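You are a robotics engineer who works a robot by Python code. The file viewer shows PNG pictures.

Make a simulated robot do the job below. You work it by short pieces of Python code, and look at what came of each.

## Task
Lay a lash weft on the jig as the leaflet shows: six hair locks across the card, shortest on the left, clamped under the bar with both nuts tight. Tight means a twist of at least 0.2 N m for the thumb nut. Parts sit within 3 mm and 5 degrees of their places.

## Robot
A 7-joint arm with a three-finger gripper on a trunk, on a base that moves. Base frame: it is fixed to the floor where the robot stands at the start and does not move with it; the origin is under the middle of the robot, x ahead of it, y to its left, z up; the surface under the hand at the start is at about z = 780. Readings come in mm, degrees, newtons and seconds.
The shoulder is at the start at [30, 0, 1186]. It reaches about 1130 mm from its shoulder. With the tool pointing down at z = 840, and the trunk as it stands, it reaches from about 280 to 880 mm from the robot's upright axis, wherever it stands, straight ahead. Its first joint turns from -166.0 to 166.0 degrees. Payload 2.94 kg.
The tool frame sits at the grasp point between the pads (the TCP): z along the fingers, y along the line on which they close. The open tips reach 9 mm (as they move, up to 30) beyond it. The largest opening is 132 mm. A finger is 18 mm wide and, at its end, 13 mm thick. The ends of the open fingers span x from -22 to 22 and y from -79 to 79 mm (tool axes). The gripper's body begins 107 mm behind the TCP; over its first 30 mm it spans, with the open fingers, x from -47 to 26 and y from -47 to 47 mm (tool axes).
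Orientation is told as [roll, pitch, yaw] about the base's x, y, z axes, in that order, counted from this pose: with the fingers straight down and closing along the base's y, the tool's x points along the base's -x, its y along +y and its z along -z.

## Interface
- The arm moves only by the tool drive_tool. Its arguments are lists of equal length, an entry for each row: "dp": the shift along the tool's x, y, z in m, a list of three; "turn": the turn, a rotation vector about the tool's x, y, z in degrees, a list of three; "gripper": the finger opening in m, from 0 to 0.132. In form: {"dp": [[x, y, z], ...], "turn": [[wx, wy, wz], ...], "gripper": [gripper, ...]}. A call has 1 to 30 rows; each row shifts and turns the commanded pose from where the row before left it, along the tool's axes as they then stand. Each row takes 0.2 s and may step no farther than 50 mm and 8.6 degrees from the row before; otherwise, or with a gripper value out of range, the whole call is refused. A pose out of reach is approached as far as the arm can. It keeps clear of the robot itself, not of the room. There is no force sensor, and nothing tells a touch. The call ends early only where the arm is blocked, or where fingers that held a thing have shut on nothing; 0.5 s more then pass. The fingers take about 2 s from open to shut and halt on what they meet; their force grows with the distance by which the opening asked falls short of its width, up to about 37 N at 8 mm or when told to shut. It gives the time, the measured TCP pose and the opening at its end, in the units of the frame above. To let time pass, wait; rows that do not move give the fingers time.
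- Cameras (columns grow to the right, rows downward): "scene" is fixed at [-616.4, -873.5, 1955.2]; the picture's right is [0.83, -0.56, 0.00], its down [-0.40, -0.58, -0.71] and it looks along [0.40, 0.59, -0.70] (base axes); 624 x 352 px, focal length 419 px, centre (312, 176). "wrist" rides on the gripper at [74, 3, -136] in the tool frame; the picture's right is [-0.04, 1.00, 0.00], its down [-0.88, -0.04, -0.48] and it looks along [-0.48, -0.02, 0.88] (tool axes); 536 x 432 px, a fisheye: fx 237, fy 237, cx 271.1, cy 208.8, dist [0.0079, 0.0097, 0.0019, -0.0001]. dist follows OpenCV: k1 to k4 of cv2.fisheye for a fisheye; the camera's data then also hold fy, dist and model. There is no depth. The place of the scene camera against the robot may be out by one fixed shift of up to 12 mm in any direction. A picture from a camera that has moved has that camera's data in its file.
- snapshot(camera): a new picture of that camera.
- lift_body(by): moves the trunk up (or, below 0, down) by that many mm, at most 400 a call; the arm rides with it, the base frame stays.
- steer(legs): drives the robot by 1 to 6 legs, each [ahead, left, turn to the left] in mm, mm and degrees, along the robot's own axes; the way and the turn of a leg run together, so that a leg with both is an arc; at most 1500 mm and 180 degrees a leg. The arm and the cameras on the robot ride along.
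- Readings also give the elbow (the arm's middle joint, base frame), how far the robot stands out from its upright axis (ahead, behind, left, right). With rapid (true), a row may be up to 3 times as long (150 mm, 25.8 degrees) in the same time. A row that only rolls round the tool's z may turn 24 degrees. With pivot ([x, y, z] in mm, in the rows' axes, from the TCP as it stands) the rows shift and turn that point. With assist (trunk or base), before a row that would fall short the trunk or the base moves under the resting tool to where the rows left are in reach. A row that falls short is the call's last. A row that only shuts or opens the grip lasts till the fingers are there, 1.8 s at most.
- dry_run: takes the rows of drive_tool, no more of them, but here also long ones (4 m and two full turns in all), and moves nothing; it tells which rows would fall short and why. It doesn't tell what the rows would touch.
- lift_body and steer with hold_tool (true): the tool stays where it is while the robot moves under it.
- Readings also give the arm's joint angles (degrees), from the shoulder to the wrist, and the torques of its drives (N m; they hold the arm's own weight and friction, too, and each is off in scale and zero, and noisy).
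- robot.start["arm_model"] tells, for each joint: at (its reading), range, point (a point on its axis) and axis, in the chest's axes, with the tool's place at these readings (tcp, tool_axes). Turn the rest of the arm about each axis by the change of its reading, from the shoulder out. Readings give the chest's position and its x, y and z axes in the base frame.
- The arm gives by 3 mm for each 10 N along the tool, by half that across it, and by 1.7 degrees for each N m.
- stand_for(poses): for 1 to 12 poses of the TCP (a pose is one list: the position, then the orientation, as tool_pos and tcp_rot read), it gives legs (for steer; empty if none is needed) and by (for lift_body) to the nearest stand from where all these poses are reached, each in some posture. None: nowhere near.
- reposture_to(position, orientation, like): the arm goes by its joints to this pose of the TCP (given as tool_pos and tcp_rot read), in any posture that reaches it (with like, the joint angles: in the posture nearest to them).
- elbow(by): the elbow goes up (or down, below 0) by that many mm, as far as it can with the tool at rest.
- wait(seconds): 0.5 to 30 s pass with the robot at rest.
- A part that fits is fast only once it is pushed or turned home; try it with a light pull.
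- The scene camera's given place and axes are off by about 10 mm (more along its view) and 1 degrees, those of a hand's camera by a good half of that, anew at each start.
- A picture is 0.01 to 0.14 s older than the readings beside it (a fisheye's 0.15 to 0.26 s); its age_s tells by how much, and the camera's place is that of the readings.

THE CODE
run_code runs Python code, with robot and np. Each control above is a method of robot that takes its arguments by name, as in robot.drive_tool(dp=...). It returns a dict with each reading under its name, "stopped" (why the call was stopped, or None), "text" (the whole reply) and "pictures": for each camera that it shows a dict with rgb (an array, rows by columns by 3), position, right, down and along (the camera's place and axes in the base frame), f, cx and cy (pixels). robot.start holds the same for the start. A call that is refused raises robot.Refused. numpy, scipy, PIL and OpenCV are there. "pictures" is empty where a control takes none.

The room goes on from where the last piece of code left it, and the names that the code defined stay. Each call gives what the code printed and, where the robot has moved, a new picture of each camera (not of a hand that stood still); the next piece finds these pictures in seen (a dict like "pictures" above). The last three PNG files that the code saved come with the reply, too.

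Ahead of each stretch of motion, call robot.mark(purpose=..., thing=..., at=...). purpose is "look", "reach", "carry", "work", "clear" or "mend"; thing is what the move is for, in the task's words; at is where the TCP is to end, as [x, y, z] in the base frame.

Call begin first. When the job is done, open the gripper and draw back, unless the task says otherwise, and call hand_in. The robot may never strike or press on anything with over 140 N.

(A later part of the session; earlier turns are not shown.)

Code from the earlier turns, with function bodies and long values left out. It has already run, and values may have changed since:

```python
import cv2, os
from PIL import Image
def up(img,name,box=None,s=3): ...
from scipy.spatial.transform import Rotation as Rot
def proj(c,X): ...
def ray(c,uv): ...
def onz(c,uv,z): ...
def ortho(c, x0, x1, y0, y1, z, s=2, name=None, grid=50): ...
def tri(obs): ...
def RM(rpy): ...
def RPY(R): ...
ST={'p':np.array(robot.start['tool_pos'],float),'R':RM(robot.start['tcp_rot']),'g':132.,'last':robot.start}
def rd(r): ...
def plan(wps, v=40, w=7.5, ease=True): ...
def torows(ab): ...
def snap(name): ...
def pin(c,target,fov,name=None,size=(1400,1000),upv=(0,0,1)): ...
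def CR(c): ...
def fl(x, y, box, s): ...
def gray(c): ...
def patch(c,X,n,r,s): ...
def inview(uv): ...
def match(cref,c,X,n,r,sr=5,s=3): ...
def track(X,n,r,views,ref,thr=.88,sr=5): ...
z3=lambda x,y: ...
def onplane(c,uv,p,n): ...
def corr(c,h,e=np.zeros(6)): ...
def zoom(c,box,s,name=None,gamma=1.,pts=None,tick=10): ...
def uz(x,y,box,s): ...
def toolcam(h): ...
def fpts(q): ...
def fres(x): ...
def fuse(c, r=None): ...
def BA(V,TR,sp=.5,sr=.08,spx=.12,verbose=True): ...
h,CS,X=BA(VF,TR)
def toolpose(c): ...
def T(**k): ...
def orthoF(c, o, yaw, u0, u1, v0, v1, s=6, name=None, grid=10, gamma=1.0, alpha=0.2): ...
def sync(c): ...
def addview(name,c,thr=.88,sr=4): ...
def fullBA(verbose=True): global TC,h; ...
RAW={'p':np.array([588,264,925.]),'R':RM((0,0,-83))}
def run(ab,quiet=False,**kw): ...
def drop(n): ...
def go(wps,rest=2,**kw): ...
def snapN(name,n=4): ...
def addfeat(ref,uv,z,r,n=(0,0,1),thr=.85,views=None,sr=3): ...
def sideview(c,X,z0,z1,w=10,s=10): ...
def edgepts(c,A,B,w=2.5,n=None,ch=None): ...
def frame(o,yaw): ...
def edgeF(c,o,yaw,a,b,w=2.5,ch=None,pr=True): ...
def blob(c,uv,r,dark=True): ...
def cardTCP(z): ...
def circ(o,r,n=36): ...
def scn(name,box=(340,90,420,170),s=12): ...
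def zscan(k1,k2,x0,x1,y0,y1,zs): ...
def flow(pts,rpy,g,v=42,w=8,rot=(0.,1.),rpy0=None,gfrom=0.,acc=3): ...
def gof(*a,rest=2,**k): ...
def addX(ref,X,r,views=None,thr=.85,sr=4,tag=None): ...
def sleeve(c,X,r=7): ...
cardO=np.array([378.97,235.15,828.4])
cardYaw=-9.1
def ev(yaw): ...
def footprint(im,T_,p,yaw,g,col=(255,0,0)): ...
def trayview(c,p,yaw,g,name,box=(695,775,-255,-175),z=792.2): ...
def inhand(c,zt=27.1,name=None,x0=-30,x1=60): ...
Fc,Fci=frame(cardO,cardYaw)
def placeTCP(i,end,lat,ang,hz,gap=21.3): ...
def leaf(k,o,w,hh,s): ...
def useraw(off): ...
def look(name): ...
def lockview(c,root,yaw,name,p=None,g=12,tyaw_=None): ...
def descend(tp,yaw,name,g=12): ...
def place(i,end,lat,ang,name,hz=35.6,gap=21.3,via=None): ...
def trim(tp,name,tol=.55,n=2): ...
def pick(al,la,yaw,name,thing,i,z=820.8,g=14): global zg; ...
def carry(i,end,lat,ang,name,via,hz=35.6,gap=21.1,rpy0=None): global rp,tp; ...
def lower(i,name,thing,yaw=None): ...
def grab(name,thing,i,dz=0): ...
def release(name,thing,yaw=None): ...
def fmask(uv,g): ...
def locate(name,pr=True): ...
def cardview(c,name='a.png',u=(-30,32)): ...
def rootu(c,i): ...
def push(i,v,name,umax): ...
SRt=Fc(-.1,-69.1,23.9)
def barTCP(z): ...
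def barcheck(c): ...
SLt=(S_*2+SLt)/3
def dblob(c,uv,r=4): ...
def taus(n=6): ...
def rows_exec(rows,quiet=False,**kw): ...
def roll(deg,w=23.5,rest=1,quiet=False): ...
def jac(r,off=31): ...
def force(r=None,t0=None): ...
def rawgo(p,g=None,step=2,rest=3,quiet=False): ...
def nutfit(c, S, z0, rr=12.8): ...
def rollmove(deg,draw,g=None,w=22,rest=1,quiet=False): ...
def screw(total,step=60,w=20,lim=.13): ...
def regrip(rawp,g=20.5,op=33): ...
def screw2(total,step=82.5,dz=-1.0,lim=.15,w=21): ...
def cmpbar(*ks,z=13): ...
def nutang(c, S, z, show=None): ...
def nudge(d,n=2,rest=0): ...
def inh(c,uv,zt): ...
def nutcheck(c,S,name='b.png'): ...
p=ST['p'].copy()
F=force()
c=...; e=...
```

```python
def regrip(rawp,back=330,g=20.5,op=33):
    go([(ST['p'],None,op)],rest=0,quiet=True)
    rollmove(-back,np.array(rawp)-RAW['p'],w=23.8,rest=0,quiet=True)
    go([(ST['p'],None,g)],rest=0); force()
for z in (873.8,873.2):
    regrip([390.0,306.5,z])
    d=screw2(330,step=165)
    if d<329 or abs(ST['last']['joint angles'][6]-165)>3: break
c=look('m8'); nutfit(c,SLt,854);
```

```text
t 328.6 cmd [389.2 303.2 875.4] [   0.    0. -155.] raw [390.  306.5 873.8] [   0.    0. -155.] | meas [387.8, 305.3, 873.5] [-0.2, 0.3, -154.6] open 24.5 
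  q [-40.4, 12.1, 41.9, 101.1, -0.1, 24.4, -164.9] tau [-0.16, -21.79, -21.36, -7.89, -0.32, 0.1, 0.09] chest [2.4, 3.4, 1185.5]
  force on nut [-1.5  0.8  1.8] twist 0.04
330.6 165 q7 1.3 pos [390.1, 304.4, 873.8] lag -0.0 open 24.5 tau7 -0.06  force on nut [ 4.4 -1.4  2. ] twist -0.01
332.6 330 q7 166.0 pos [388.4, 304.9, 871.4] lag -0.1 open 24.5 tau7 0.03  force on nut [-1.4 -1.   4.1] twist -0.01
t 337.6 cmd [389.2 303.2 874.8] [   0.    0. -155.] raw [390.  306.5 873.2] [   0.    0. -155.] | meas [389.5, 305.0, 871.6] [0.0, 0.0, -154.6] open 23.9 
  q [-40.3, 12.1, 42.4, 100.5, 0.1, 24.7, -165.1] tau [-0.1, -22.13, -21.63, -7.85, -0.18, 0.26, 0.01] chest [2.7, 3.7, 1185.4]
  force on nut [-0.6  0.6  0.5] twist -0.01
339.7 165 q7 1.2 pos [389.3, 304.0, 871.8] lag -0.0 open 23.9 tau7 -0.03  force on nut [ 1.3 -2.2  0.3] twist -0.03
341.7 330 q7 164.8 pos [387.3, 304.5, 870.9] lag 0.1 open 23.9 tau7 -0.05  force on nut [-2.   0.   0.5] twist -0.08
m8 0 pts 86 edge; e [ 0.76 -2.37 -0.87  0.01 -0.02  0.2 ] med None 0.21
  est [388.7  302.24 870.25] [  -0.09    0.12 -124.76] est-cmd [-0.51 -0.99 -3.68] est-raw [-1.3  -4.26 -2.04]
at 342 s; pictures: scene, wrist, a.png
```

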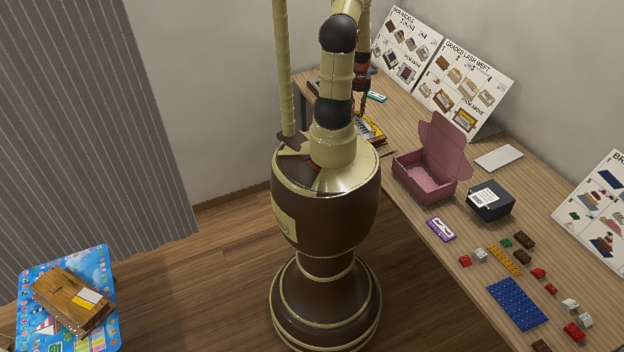

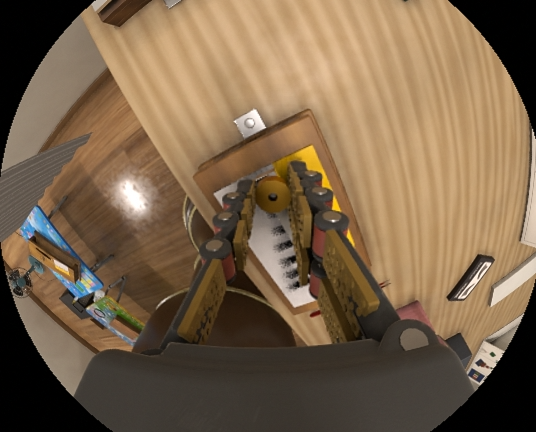

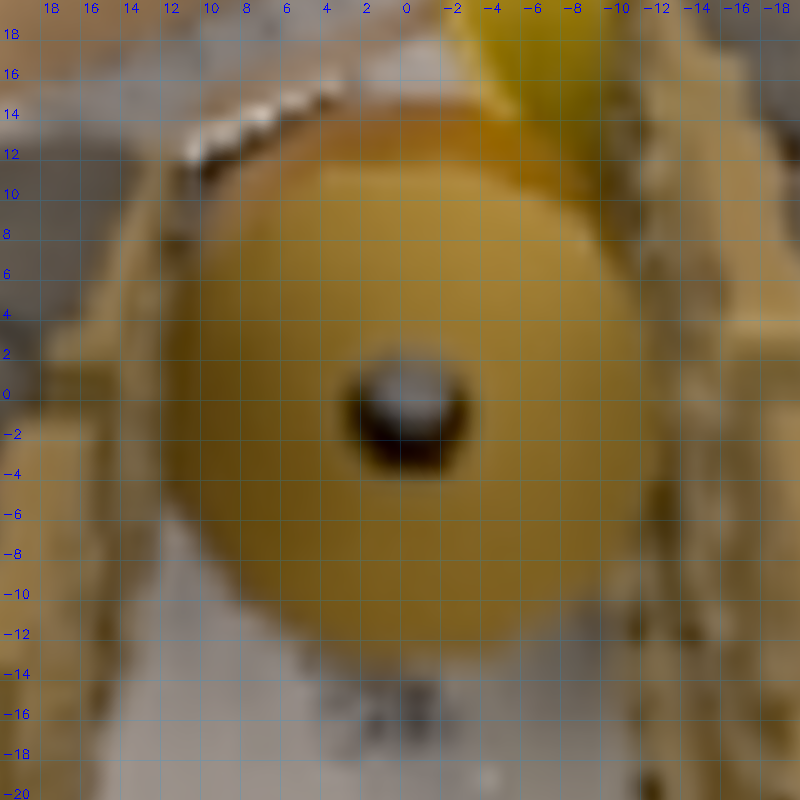

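```python
def regrip(rawp,back=330,g=20.5,op=33):
    go([(ST['p'],None,op)],rest=0,quiet=True)
    n=int(np.ceil(back/23.8)); R=RAW['R'].copy(); d=np.array(rawp)-RAW['p']; dp=[]
    for i in range(n):
        dp.append((R.T@d/2/1000).tolist() if i<2 else [0,0,0]); R=R@Rot.from_rotvec([0,0,np.radians(-back/n)]).as_matrix()
    rows_exec(dict(dp=dp,turn=[[0,0,-back/n]]*n,gripper=[op/1000]*n),True,rapid=True)
    go([(ST['p'],None,g)],rest=0); force()
regrip([389.9,306.5,876.3])
if ST['last']['tool_pos'][2]>872.8:
    d=screw2(330,step=110)
c=look('m9'); nutfit(c,SLt,854);
```

```text
t 346.9 cmd [388.6 302.2 874.3] [   0.    0. -155.] raw [389.9 306.5 876.3] [   0.    0. -155.] | meas [388.8, 305.1, 875.5] [0.0, 0.0, -154.3] open 24.3 
  q [-40.3, 12.2, 42.3, 100.5, 0.0, 24.7, -165.3] tau [0.38, -22.93, -21.22, -6.81, -0.19, 0.54, -0.02] chest [5.1, 3.1, 1187.3]
  force on nut [ 0.   1.8 -0.2] twist -0.01
348.6 110 q7 -54.6 pos [388.7, 304.2, 875.8] lag 0.4 open 23.9 tau7 0.05  force on nut [ 0.9 -1.7  1.1] twist -0.00
350.2 220 q7 55.0 pos [387.4, 304.5, 875.0] lag 0.5 open 23.9 tau7 -0.01  force on nut [-3.  -2.7  4.4] twist 0.01
351.9 330 q7 164.9 pos [390.3, 305.6, 874.1] lag 0.6 open 23.9 tau7 0.05  force on nut [-0.6  2.5  3.6] twist 0.06
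m9 5 pts 83 edge; e [-0.36 -2.12 -0.23  0.03  0.02  0.09] med 0.27 0.13
  est [389.55 303.01 874.3 ] [   0.13    0.05 -124.37] est-cmd [0.95 0.77 0.95] est-raw [-0.35 -3.49 -1.08]
at 352 s; pictures: scene, wrist, a.png
```

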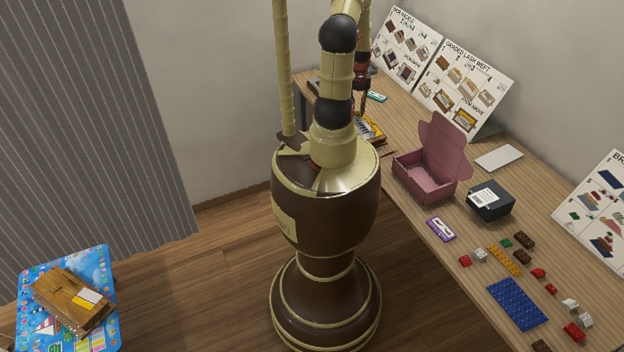

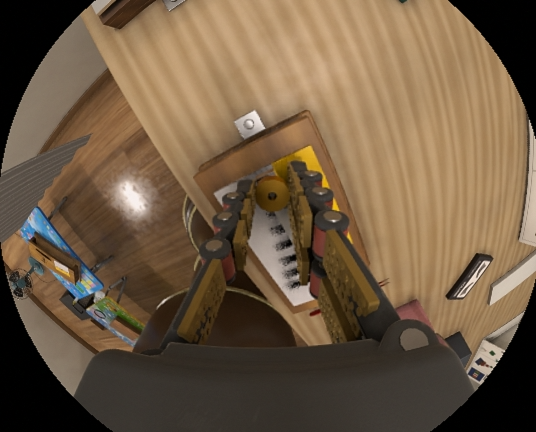

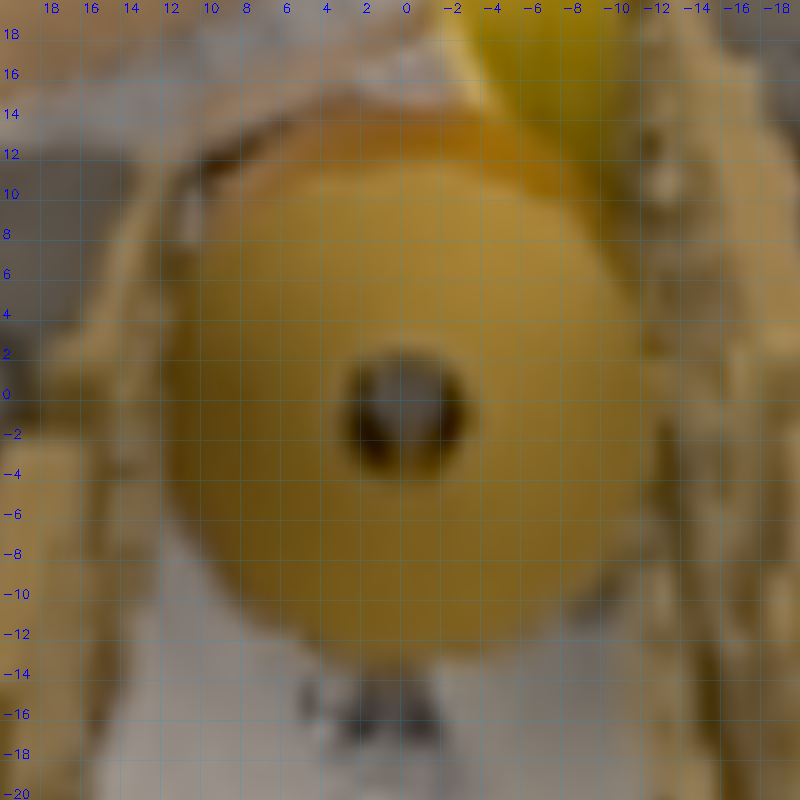

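```python
regrip([389.9,306.5,876.0],back=300,g=18)
print(ST['last']['tool_pos'],ST['last']['joint angles'][6])
for i in range(20):
    r=nudge(15,n=1,rest=0)
    if r['joint torques'][6]>.15: break
r=nudge(0,n=1,rest=1)
c=look('m10'); nutfit(c,SLt,855.5); nutang(c,SLt,855.5)
```

```text
t 356.9 cmd [389.6 303.  874.9] [  0.   0. 175.] raw [389.9 306.5 876. ] [  0.   0. 175.] | meas [390.0, 305.5, 874.4] [0.1, 0.1, 175.6] open 24.4 
  q [-40.4, 12.4, 42.4, 100.3, -0.4, 24.7, -134.9] tau [-1.68, -22.79, -20.94, -6.23, 0.16, 0.74, -0.01] chest [4.8, 5.8, 1187.3]
  force on nut [ 2.9 -0.4 -0.3] twist -0.04
[390.0, 305.5, 874.4] -134.9
357.8 yaw 160.0 pos [390.0, 305.3, 874.3] lag 0.7 open 24.4 tau [0.04, -23.38, -22.11, -7.86, -0.04, -0.11, -0.01]
358.3 yaw 145.0 pos [390.0, 305.3, 874.3] lag 0.3 open 24.4 tau [-2.13, -22.36, -22.34, -8.12, 0.23, 0.25, 0.03]
359.0 yaw 130.0 pos [389.9, 305.2, 874.2] lag 0.5 open 24.4 tau [-2.31, -22.9, -22.27, -7.68, 0.28, -0.08, 0.03]
359.5 yaw 115.0 pos [390.0, 305.2, 874.1] lag 0.5 open 24.4 tau [-0.63, -21.84, -21.82, -8.06, 0.31, -0.22, -0.04]
360.1 yaw 100.0 pos [390.0, 305.0, 874.1] lag 0.3 open 24.4 tau [-2.01, -23.03, -22.16, -7.83, 0.38, -0.1, 0.04]
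360.8 yaw 85.0 pos [389.9, 304.9, 874.0] lag 0.4 open 24.4 tau [-2.39, -22.72, -22.17, -7.56, 0.38, -0.02, 0.05]
361.4 yaw 70.0 pos [390.0, 305.0, 872.9] lag 0.4 open 24.4 tau [-1.97, -22.99, -22.08, -7.83, 0.49, 0.18, 0.03]
362.0 yaw 55.0 pos [390.1, 305.0, 872.9] lag 0.4 open 24.4 tau [-2.7, -23.29, -22.92, -9.32, 0.46, -0.44, 0.09]
362.5 yaw 40.0 pos [390.1, 305.0, 872.8] lag 0.7 open 24.4 tau [-2.7, -23.53, -23.2, -9.06, 0.59, -0.69, 0.11]
363.1 yaw 25.0 pos [390.0, 304.8, 872.8] lag 0.8 open 24.4 tau [-2.42, -22.81, -22.24, -8.33, 0.7, 0.02, 0.19]
363.6 yaw 25.0 pos [390.0, 304.8, 872.8] lag 0.5 open 24.4 tau [-2.2, -23.0, -22.21, -7.77, 0.61, -0.13, 0.13]
m10 44 pts 211 edge; e [ 1.12 -0.63  0.45  0.09  0.06 -0.03] med 0.11 0.09
  est [390.69 303.14 873.9 ] [-0.46 -0.13 25.49] est-cmd [ 1.14  0.13 -1.01] est-raw [ 0.79 -3.36 -2.1 ]
m10 R 12.49 centre [0.23 0.07] [(12, 0.15, 22.9), (16, 0.04, 13.7), (18, 0.057, 8.4), (20, 0.072, 3.1), (24, 0.028, 3.5)]
at 364 s; pictures: scene, wrist, a.png
```

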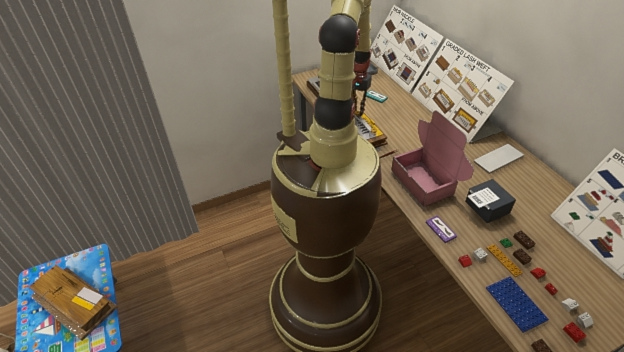

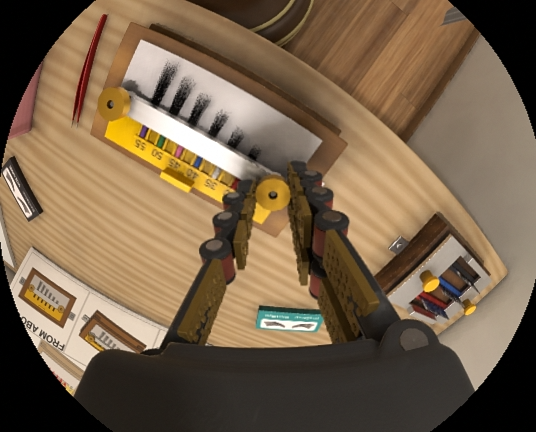

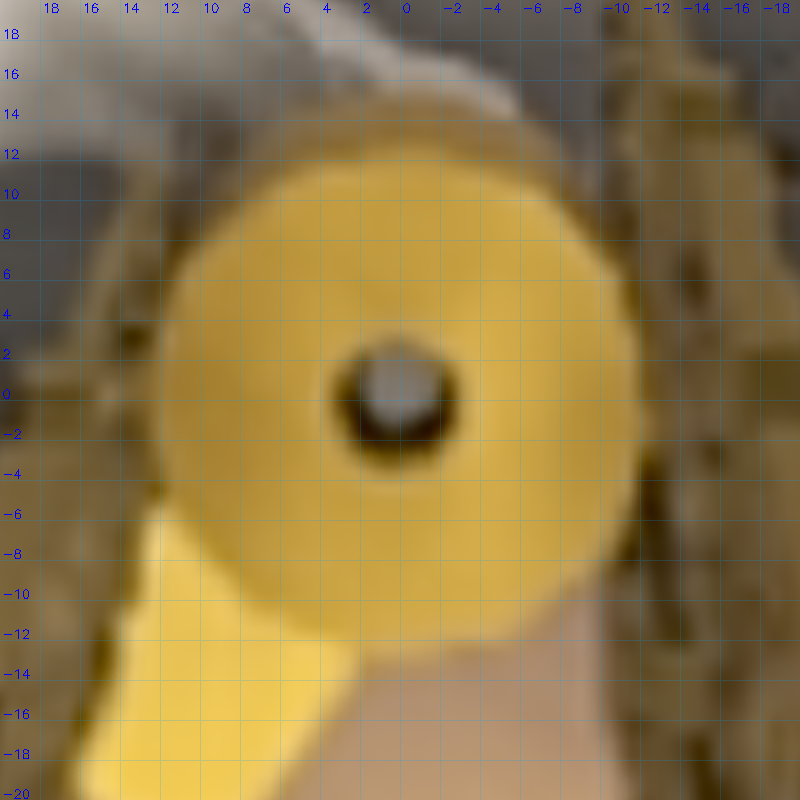

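```python
go([(ST['p']+[0.3,-0.5,0],None,13)],rest=1,quiet=True)
n=0
for i in range(14):
    r=nudge(5,n=1,rest=1)
    if r['joint torques'][6]>.40: n+=1
    if n>=2 or r['joint torques'][6]>.5: break
r=nudge(0,n=1,rest=2)
c=look('m11'); nutfit(c,SLt,855.5); nutang(c,SLt,855.5); nutcheck(c,SLt)
```

```text
365.5 yaw 20.0 pos [390.1, 304.7, 872.8] lag 1.2 open 24.1 tau [0.23, -25.49, -25.68, -10.02, 0.2, -0.04, 0.28]
366.0 yaw 15.0 pos [389.9, 304.5, 873.0] lag 1.0 open 24.1 tau [0.38, -24.63, -24.8, -10.21, 0.16, -0.54, 0.24]
366.5 yaw 10.0 pos [388.5, 305.0, 872.9] lag 1.1 open 24.1 tau [0.35, -24.5, -25.19, -10.12, 0.2, -0.41, 0.22]
367.1 yaw 5.0 pos [388.1, 305.3, 873.1] lag 1.1 open 24.1 tau [-0.1, -25.47, -25.41, -11.08, 0.24, -1.11, 0.24]
367.7 yaw 0.0 pos [389.6, 305.6, 874.1] lag 1.1 open 24.1 tau [0.87, -25.02, -25.84, -11.62, 0.0, -1.07, 0.18]
368.4 yaw -5.0 pos [389.2, 305.9, 874.2] lag 0.9 open 24.1 tau [1.83, -25.25, -24.85, -10.49, -0.41, -0.84, 0.3]
369.0 yaw -10.0 pos [389.3, 306.1, 874.2] lag 1.1 open 24.1 tau [1.21, -25.17, -25.75, -11.78, -0.21, -1.26, 0.33]
369.6 yaw -15.0 pos [388.0, 306.0, 873.1] lag 1.1 open 24.1 tau [2.44, -24.89, -25.36, -10.51, -0.14, -0.56, 0.39]
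370.2 yaw -20.0 pos [387.9, 306.2, 873.1] lag 1.5 open 24.1 tau [2.42, -25.05, -25.42, -10.39, -0.15, -0.48, 0.43]
370.9 yaw -25.0 pos [388.2, 306.2, 873.1] lag 1.3 open 24.1 tau [2.87, -25.04, -26.31, -12.06, -0.45, -1.23, 0.27]
371.4 yaw -30.0 pos [389.0, 303.0, 874.1] lag 0.6 open 24.1 tau [0.87, -24.47, -25.45, -11.86, -0.33, -1.64, 0.02]
371.9 yaw -35.0 pos [389.1, 302.5, 874.1] lag 0.8 open 24.5 tau [-0.6, -24.33, -24.93, -11.77, 0.55, -1.46, 0.17]
372.5 yaw -40.0 pos [388.5, 302.6, 874.1] lag 0.9 open 24.5 tau [-0.17, -24.89, -25.75, -12.69, 0.37, -2.02, 0.27]
373.0 yaw -45.0 pos [389.8, 305.3, 874.8] lag 0.9 open 24.5 tau [1.08, -24.45, -26.18, -13.18, 0.1, -2.16, 0.29]
373.6 yaw -45.0 pos [389.8, 305.3, 874.8] lag 0.8 open 24.5 tau [1.08, -24.84, -26.44, -13.14, 0.0, -2.19, 0.15]
m11 25 pts 143 edge; e [ 0.41 -3.37 -0.5   0.08 -0.07  0.11] med 0.27 0.1
  est [389.88 301.89 874.77] [ -0.1    0.07 -44.12] est-cmd [-1.11 -0.75  0.87] est-raw [-0.32 -4.11 -1.23]
m11 R 13.00 centre [-0.55 -0.04] [(12, 0.21, 4.1), (16, 0.059, 20.5), (18, 0.032, 11.3), (20, 0.04, 2.7), (24, 0.023, 2.3)]
nut bottom - stud tip [ 0.2  -0.48 -9.23]
at 374 s; pictures: scene, wrist, a.png, b.png
```

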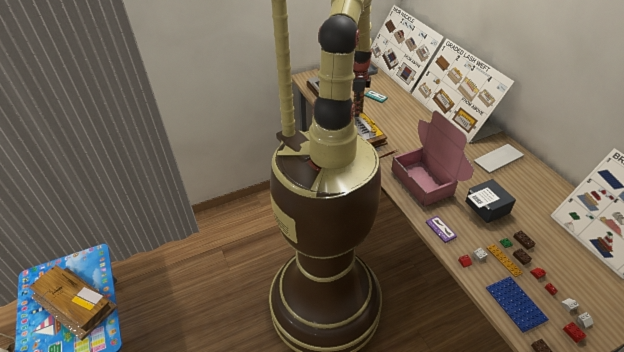

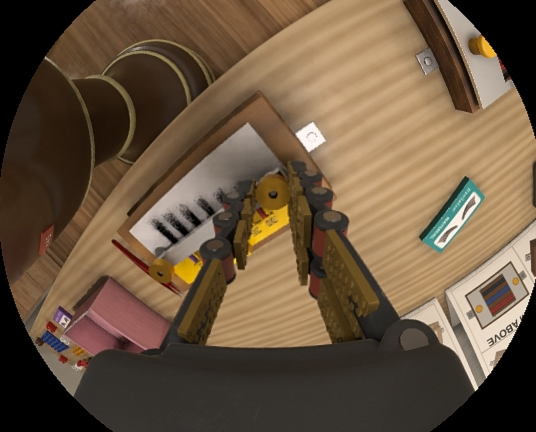

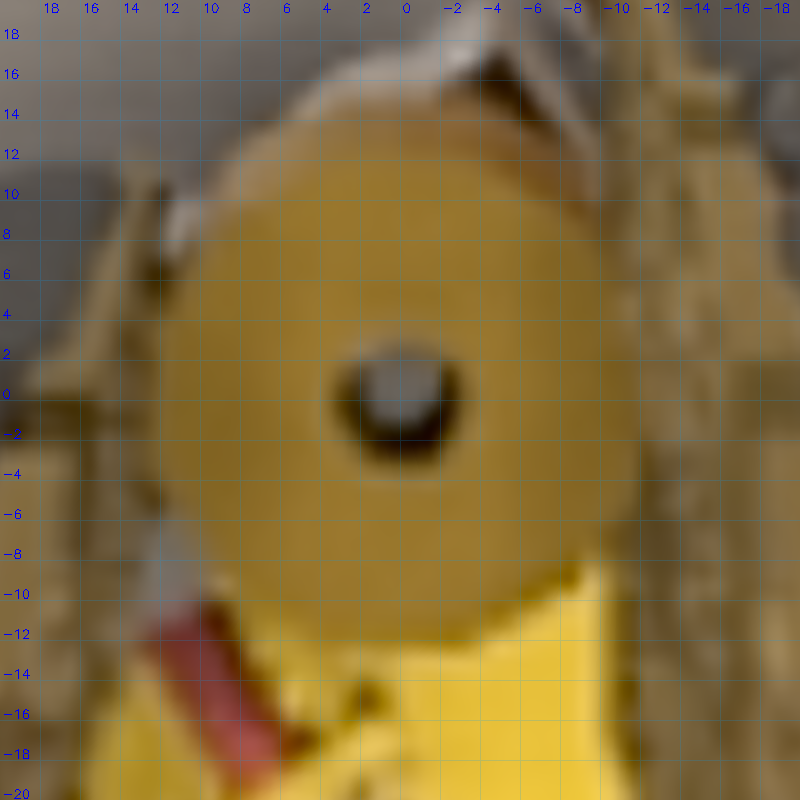

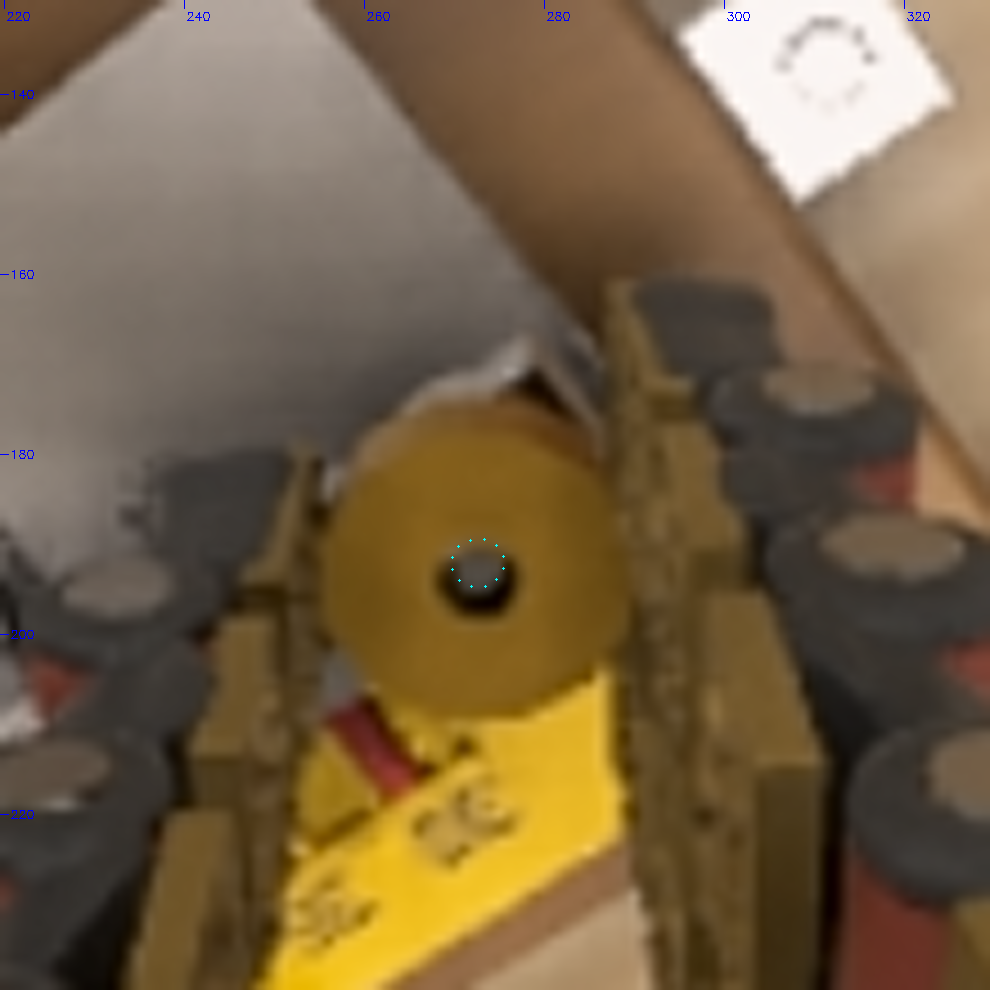

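```python
F=force()
go([(ST['p']+np.r_[F[:2]*.15,F[2]*.3],None,0)],rest=1); force()
for i in range(3):
    r=nudge(2,n=1,rest=3)
    if r['joint torques'][6]>.32: break
c=look('m12'); nutfit(c,SLt,855.5); nutang(c,SLt,855.5); nutcheck(c,SLt)
```

```text
force on nut [-7.4 -3.9  0.3] twist 0.18
t 374.1 cmd [388.8 301.3 874.9] [  0.   0. -45.] raw [389.1 305.4 876.1] [  0.   0. -45.] | meas [389.8, 305.3, 874.8] [-0.1, 0.1, -44.3] open 24.5 
  q [-40.2, 12.1, 42.9, 100.0, 0.1, 24.9, 84.4] tau [0.2, -24.38, -24.06, -10.41, -0.14, -1.22, 0.22] chest [4.1, 4.7, 1188.1]
  force on nut [-4.6 -1.8  0.9] twist 0.18
375.0 yaw -47.0 pos [389.6, 305.5, 874.8] lag 0.6 open 24.2 tau [1.1, -23.81, -25.39, -11.67, -0.23, -1.21, 0.22]
375.9 yaw -49.0 pos [389.7, 305.5, 874.8] lag 1.1 open 24.2 tau [1.73, -24.07, -24.55, -10.46, -0.49, -0.99, 0.31]
376.8 yaw -51.0 pos [389.6, 305.6, 874.8] lag 0.6 open 24.2 tau [1.63, -24.49, -25.1, -11.52, -0.21, -1.58, 0.2]
m12 29 pts 133 edge; e [ 0.52 -2.97  0.16  0.09 -0.07  0.11] med 0.22 0.11
  est [389.55 302.06 874.61] [ -0.02   0.07 -50.24] est-cmd [ 0.78  0.75 -0.26] est-raw [ 0.46 -3.35 -1.48]
m12 R 13.07 centre [-0.56 -0.02] [(12, 0.164, 5.6), (16, 0.034, 14.2), (18, 0.143, 14.1), (20, 0.07, 0.5), (24, 0.129, 14.1)]
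nut bottom - stud tip [-0.01 -0.26 -9.39]
at 377 s; pictures: scene, wrist, a.png, b.png
```

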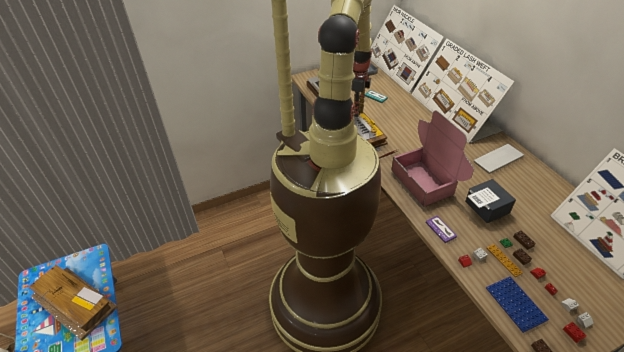

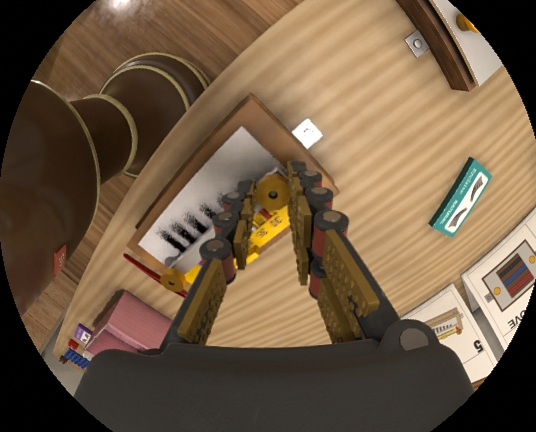

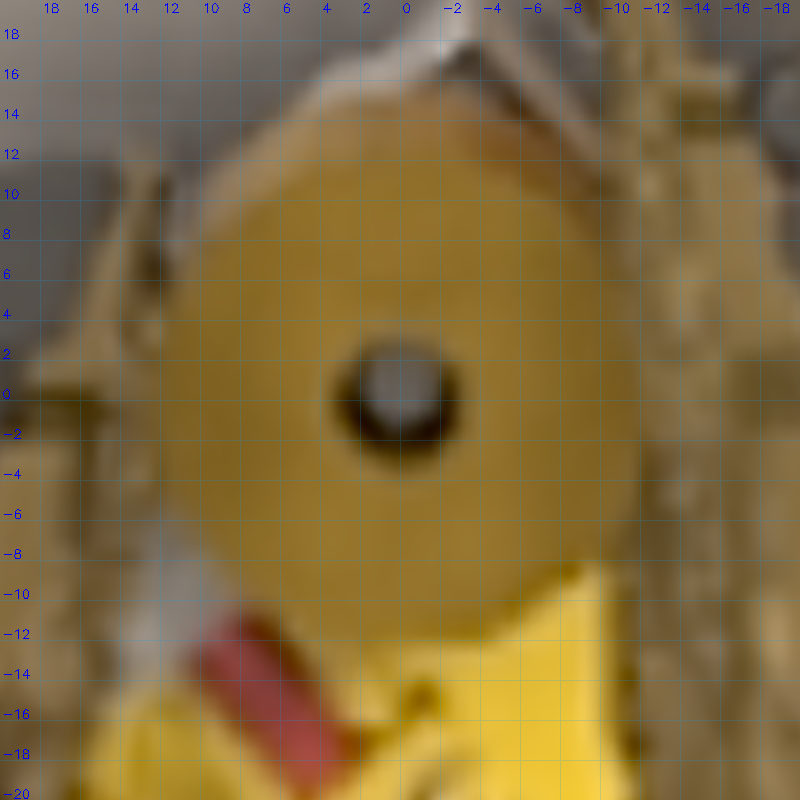

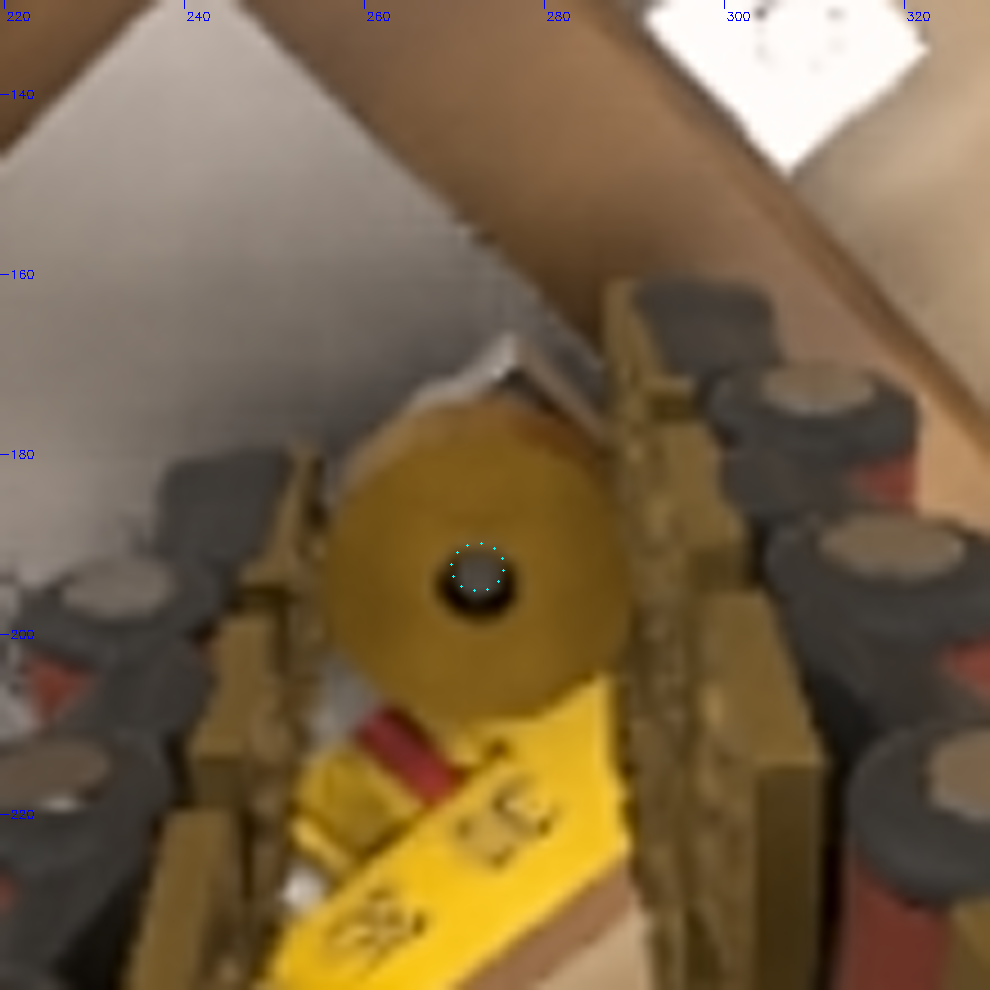

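```python
ims=[orthoF(CS[k],np.r_[SLt[:2],855.5],135,-17,17,-17,17,18,None,0,1.) for k in ('m11','m12')]
o=[]
for im in ims:
    g=np.clip((im.astype(float)-50)*1.8,0,255).astype(np.uint8).copy()
    for a in range(0,360,10):
        s,c_=np.sin(np.radians(a)),np.cos(np.radians(a)); cv2.line(g,(int(306+250*c_),int(306+250*s)),(int(306+(275 if a%30==0 else 262)*c_),int(306+(275 if a%30==0 else 262)*s)),(0,0,255),1)
    o.append(g)
Image.fromarray(np.hstack(o)).save('a.png')
```

```text
at 377 s; pictures: a.png
```

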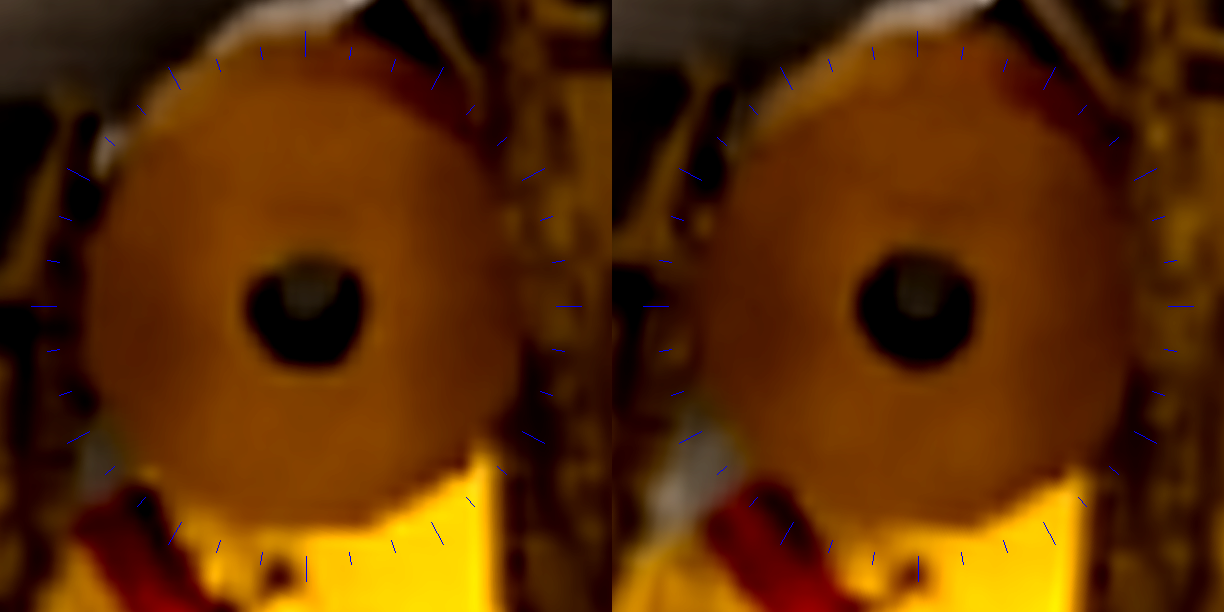

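```python
E=Fc(78,5,100)
robot.mark(purpose='clear',thing='thumb nut',at=[float(x) for x in E])
go([(ST['p'],None,36)],rest=0,quiet=True)
p=ST['p'].copy()
gof([p+[0,0,45],E],[0,0,-9.1],70,v=24,rest=4,rot=(.25,1.),gfrom=.25)
c=look('f0')
orthoF(c,cardO+[0,0,3],cardYaw,-60,52,-105,105,7,'a.png',gamma=1,grid=5)
Image.fromarray(c['rgb']).resize((1072,864),Image.BICUBIC).save('b.png')
now=np.mean([robot.snapshot(camera='scene')['pictures']['scene']['rgb'] for i in range(4)],0); st=robot.start['pictures']['scene']['rgb']
Image.fromarray(np.hstack([st[:,290:],now[:,290:].astype(np.uint8)])).resize((1336,704),Image.BICUBIC).save('c.png')
nutang(c,SLt,855.5); nutang(c,SRt,855.5)
```

```text
t 381.5 cmd [456.8 227.8 928.4] [ 0.   0.  -9.1] raw [456.3 231.1 929.9] [ 0.   0.  -9.1] | meas [454.7, 230.2, 926.9] [0.2, -0.1, -8.6] open 69.9 
  q [-28.3, 8.5, 39.4, 100.6, 0.1, 31.1, 36.8] tau [-0.92, -21.83, -22.6, -8.96, -0.08, 0.1, 0.04] chest [3.9, 2.1, 1187.8]
f0 42 pts 226 edge; e [ 0.28 -0.63 -0.13 -0.01 -0.11  0.04] med 0.13 0.15
  est [455.79 229.77 927.72] [ 0.16 -0.17 -8.57] est-cmd [-0.99  2.02 -0.68] est-raw [-0.53 -1.33 -2.16]
f0 R 12.91 centre [ 0.03 -0.37] [(12, 0.146, 1.5), (16, 0.039, 6.2), (18, 0.003, 15.8), (20, 0.034, 13.7), (24, 0.046, 13.1)]
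f0 R 12.51 centre [0.07 0.1 ] [(12, 0.194, 18.9), (16, 0.062, 13.9), (18, 0.03, 11.5), (20, 0.056, 14.0), (24, 0.058, 4.0)]
at 382 s; pictures: scene, wrist, a.png, b.png, c.png
```

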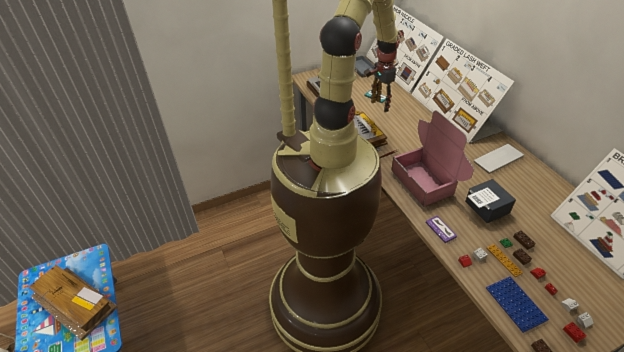

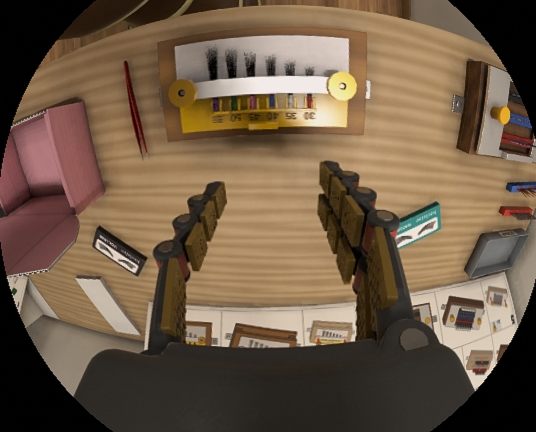

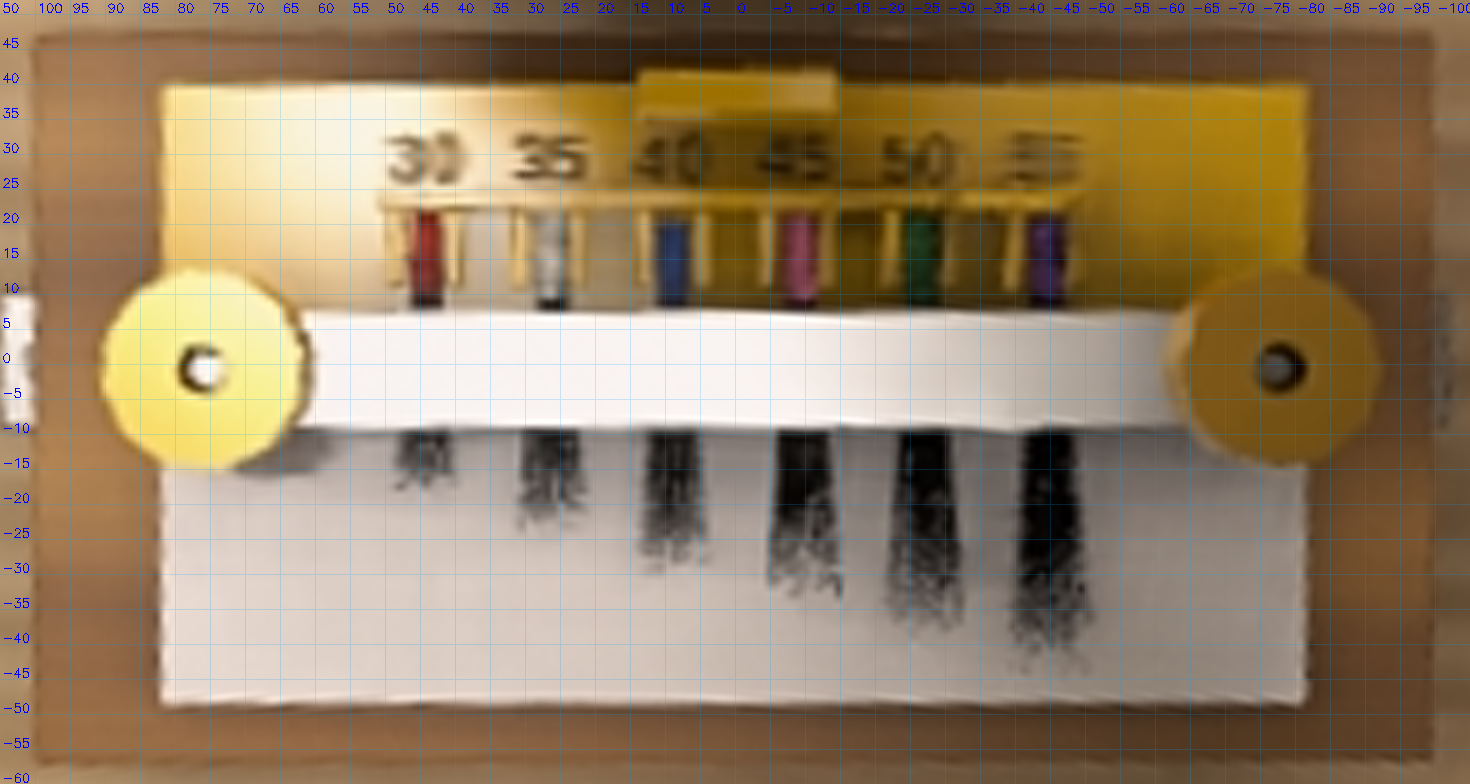

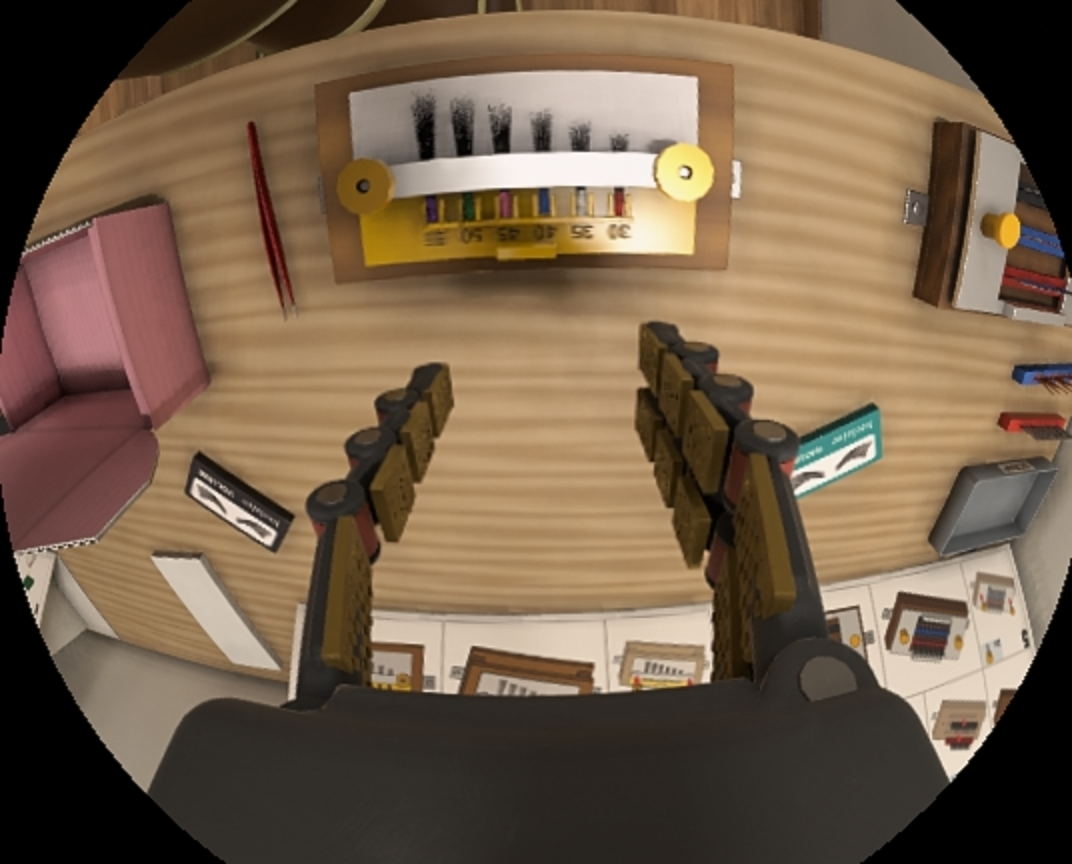

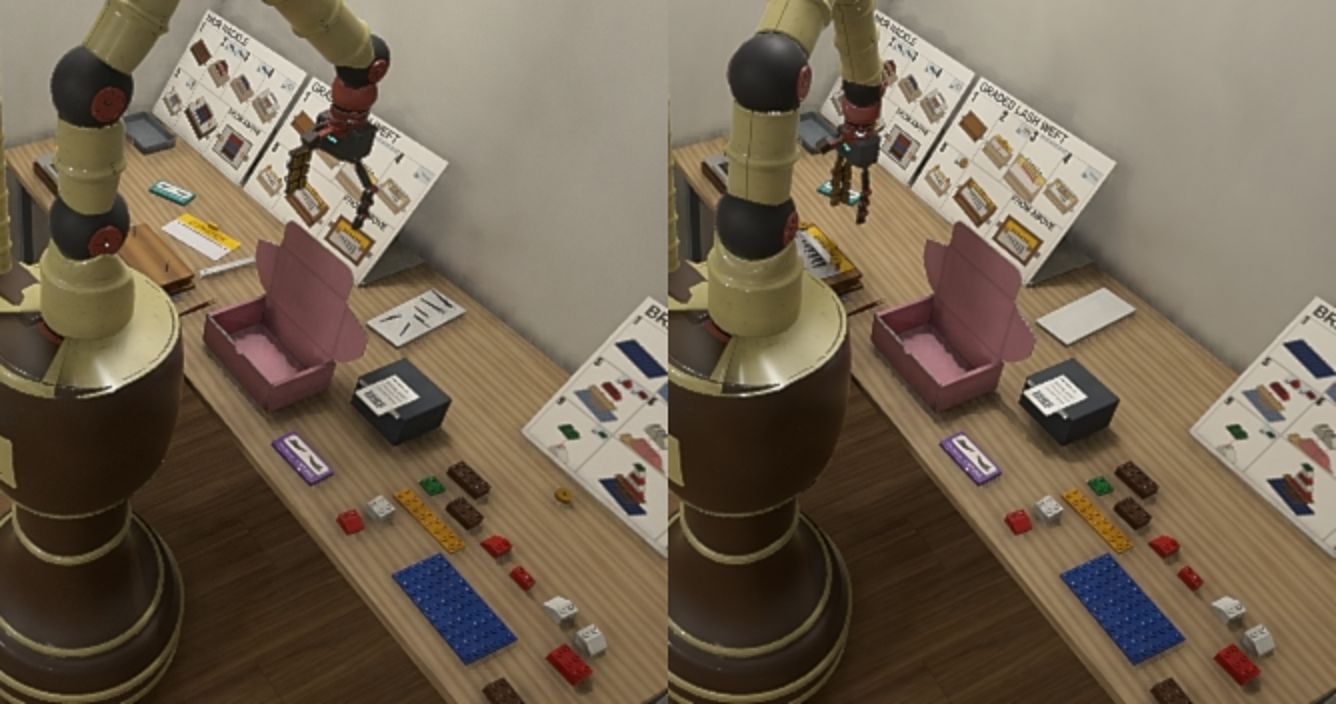

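Request:
hand_in()

```text
Handed in.
```

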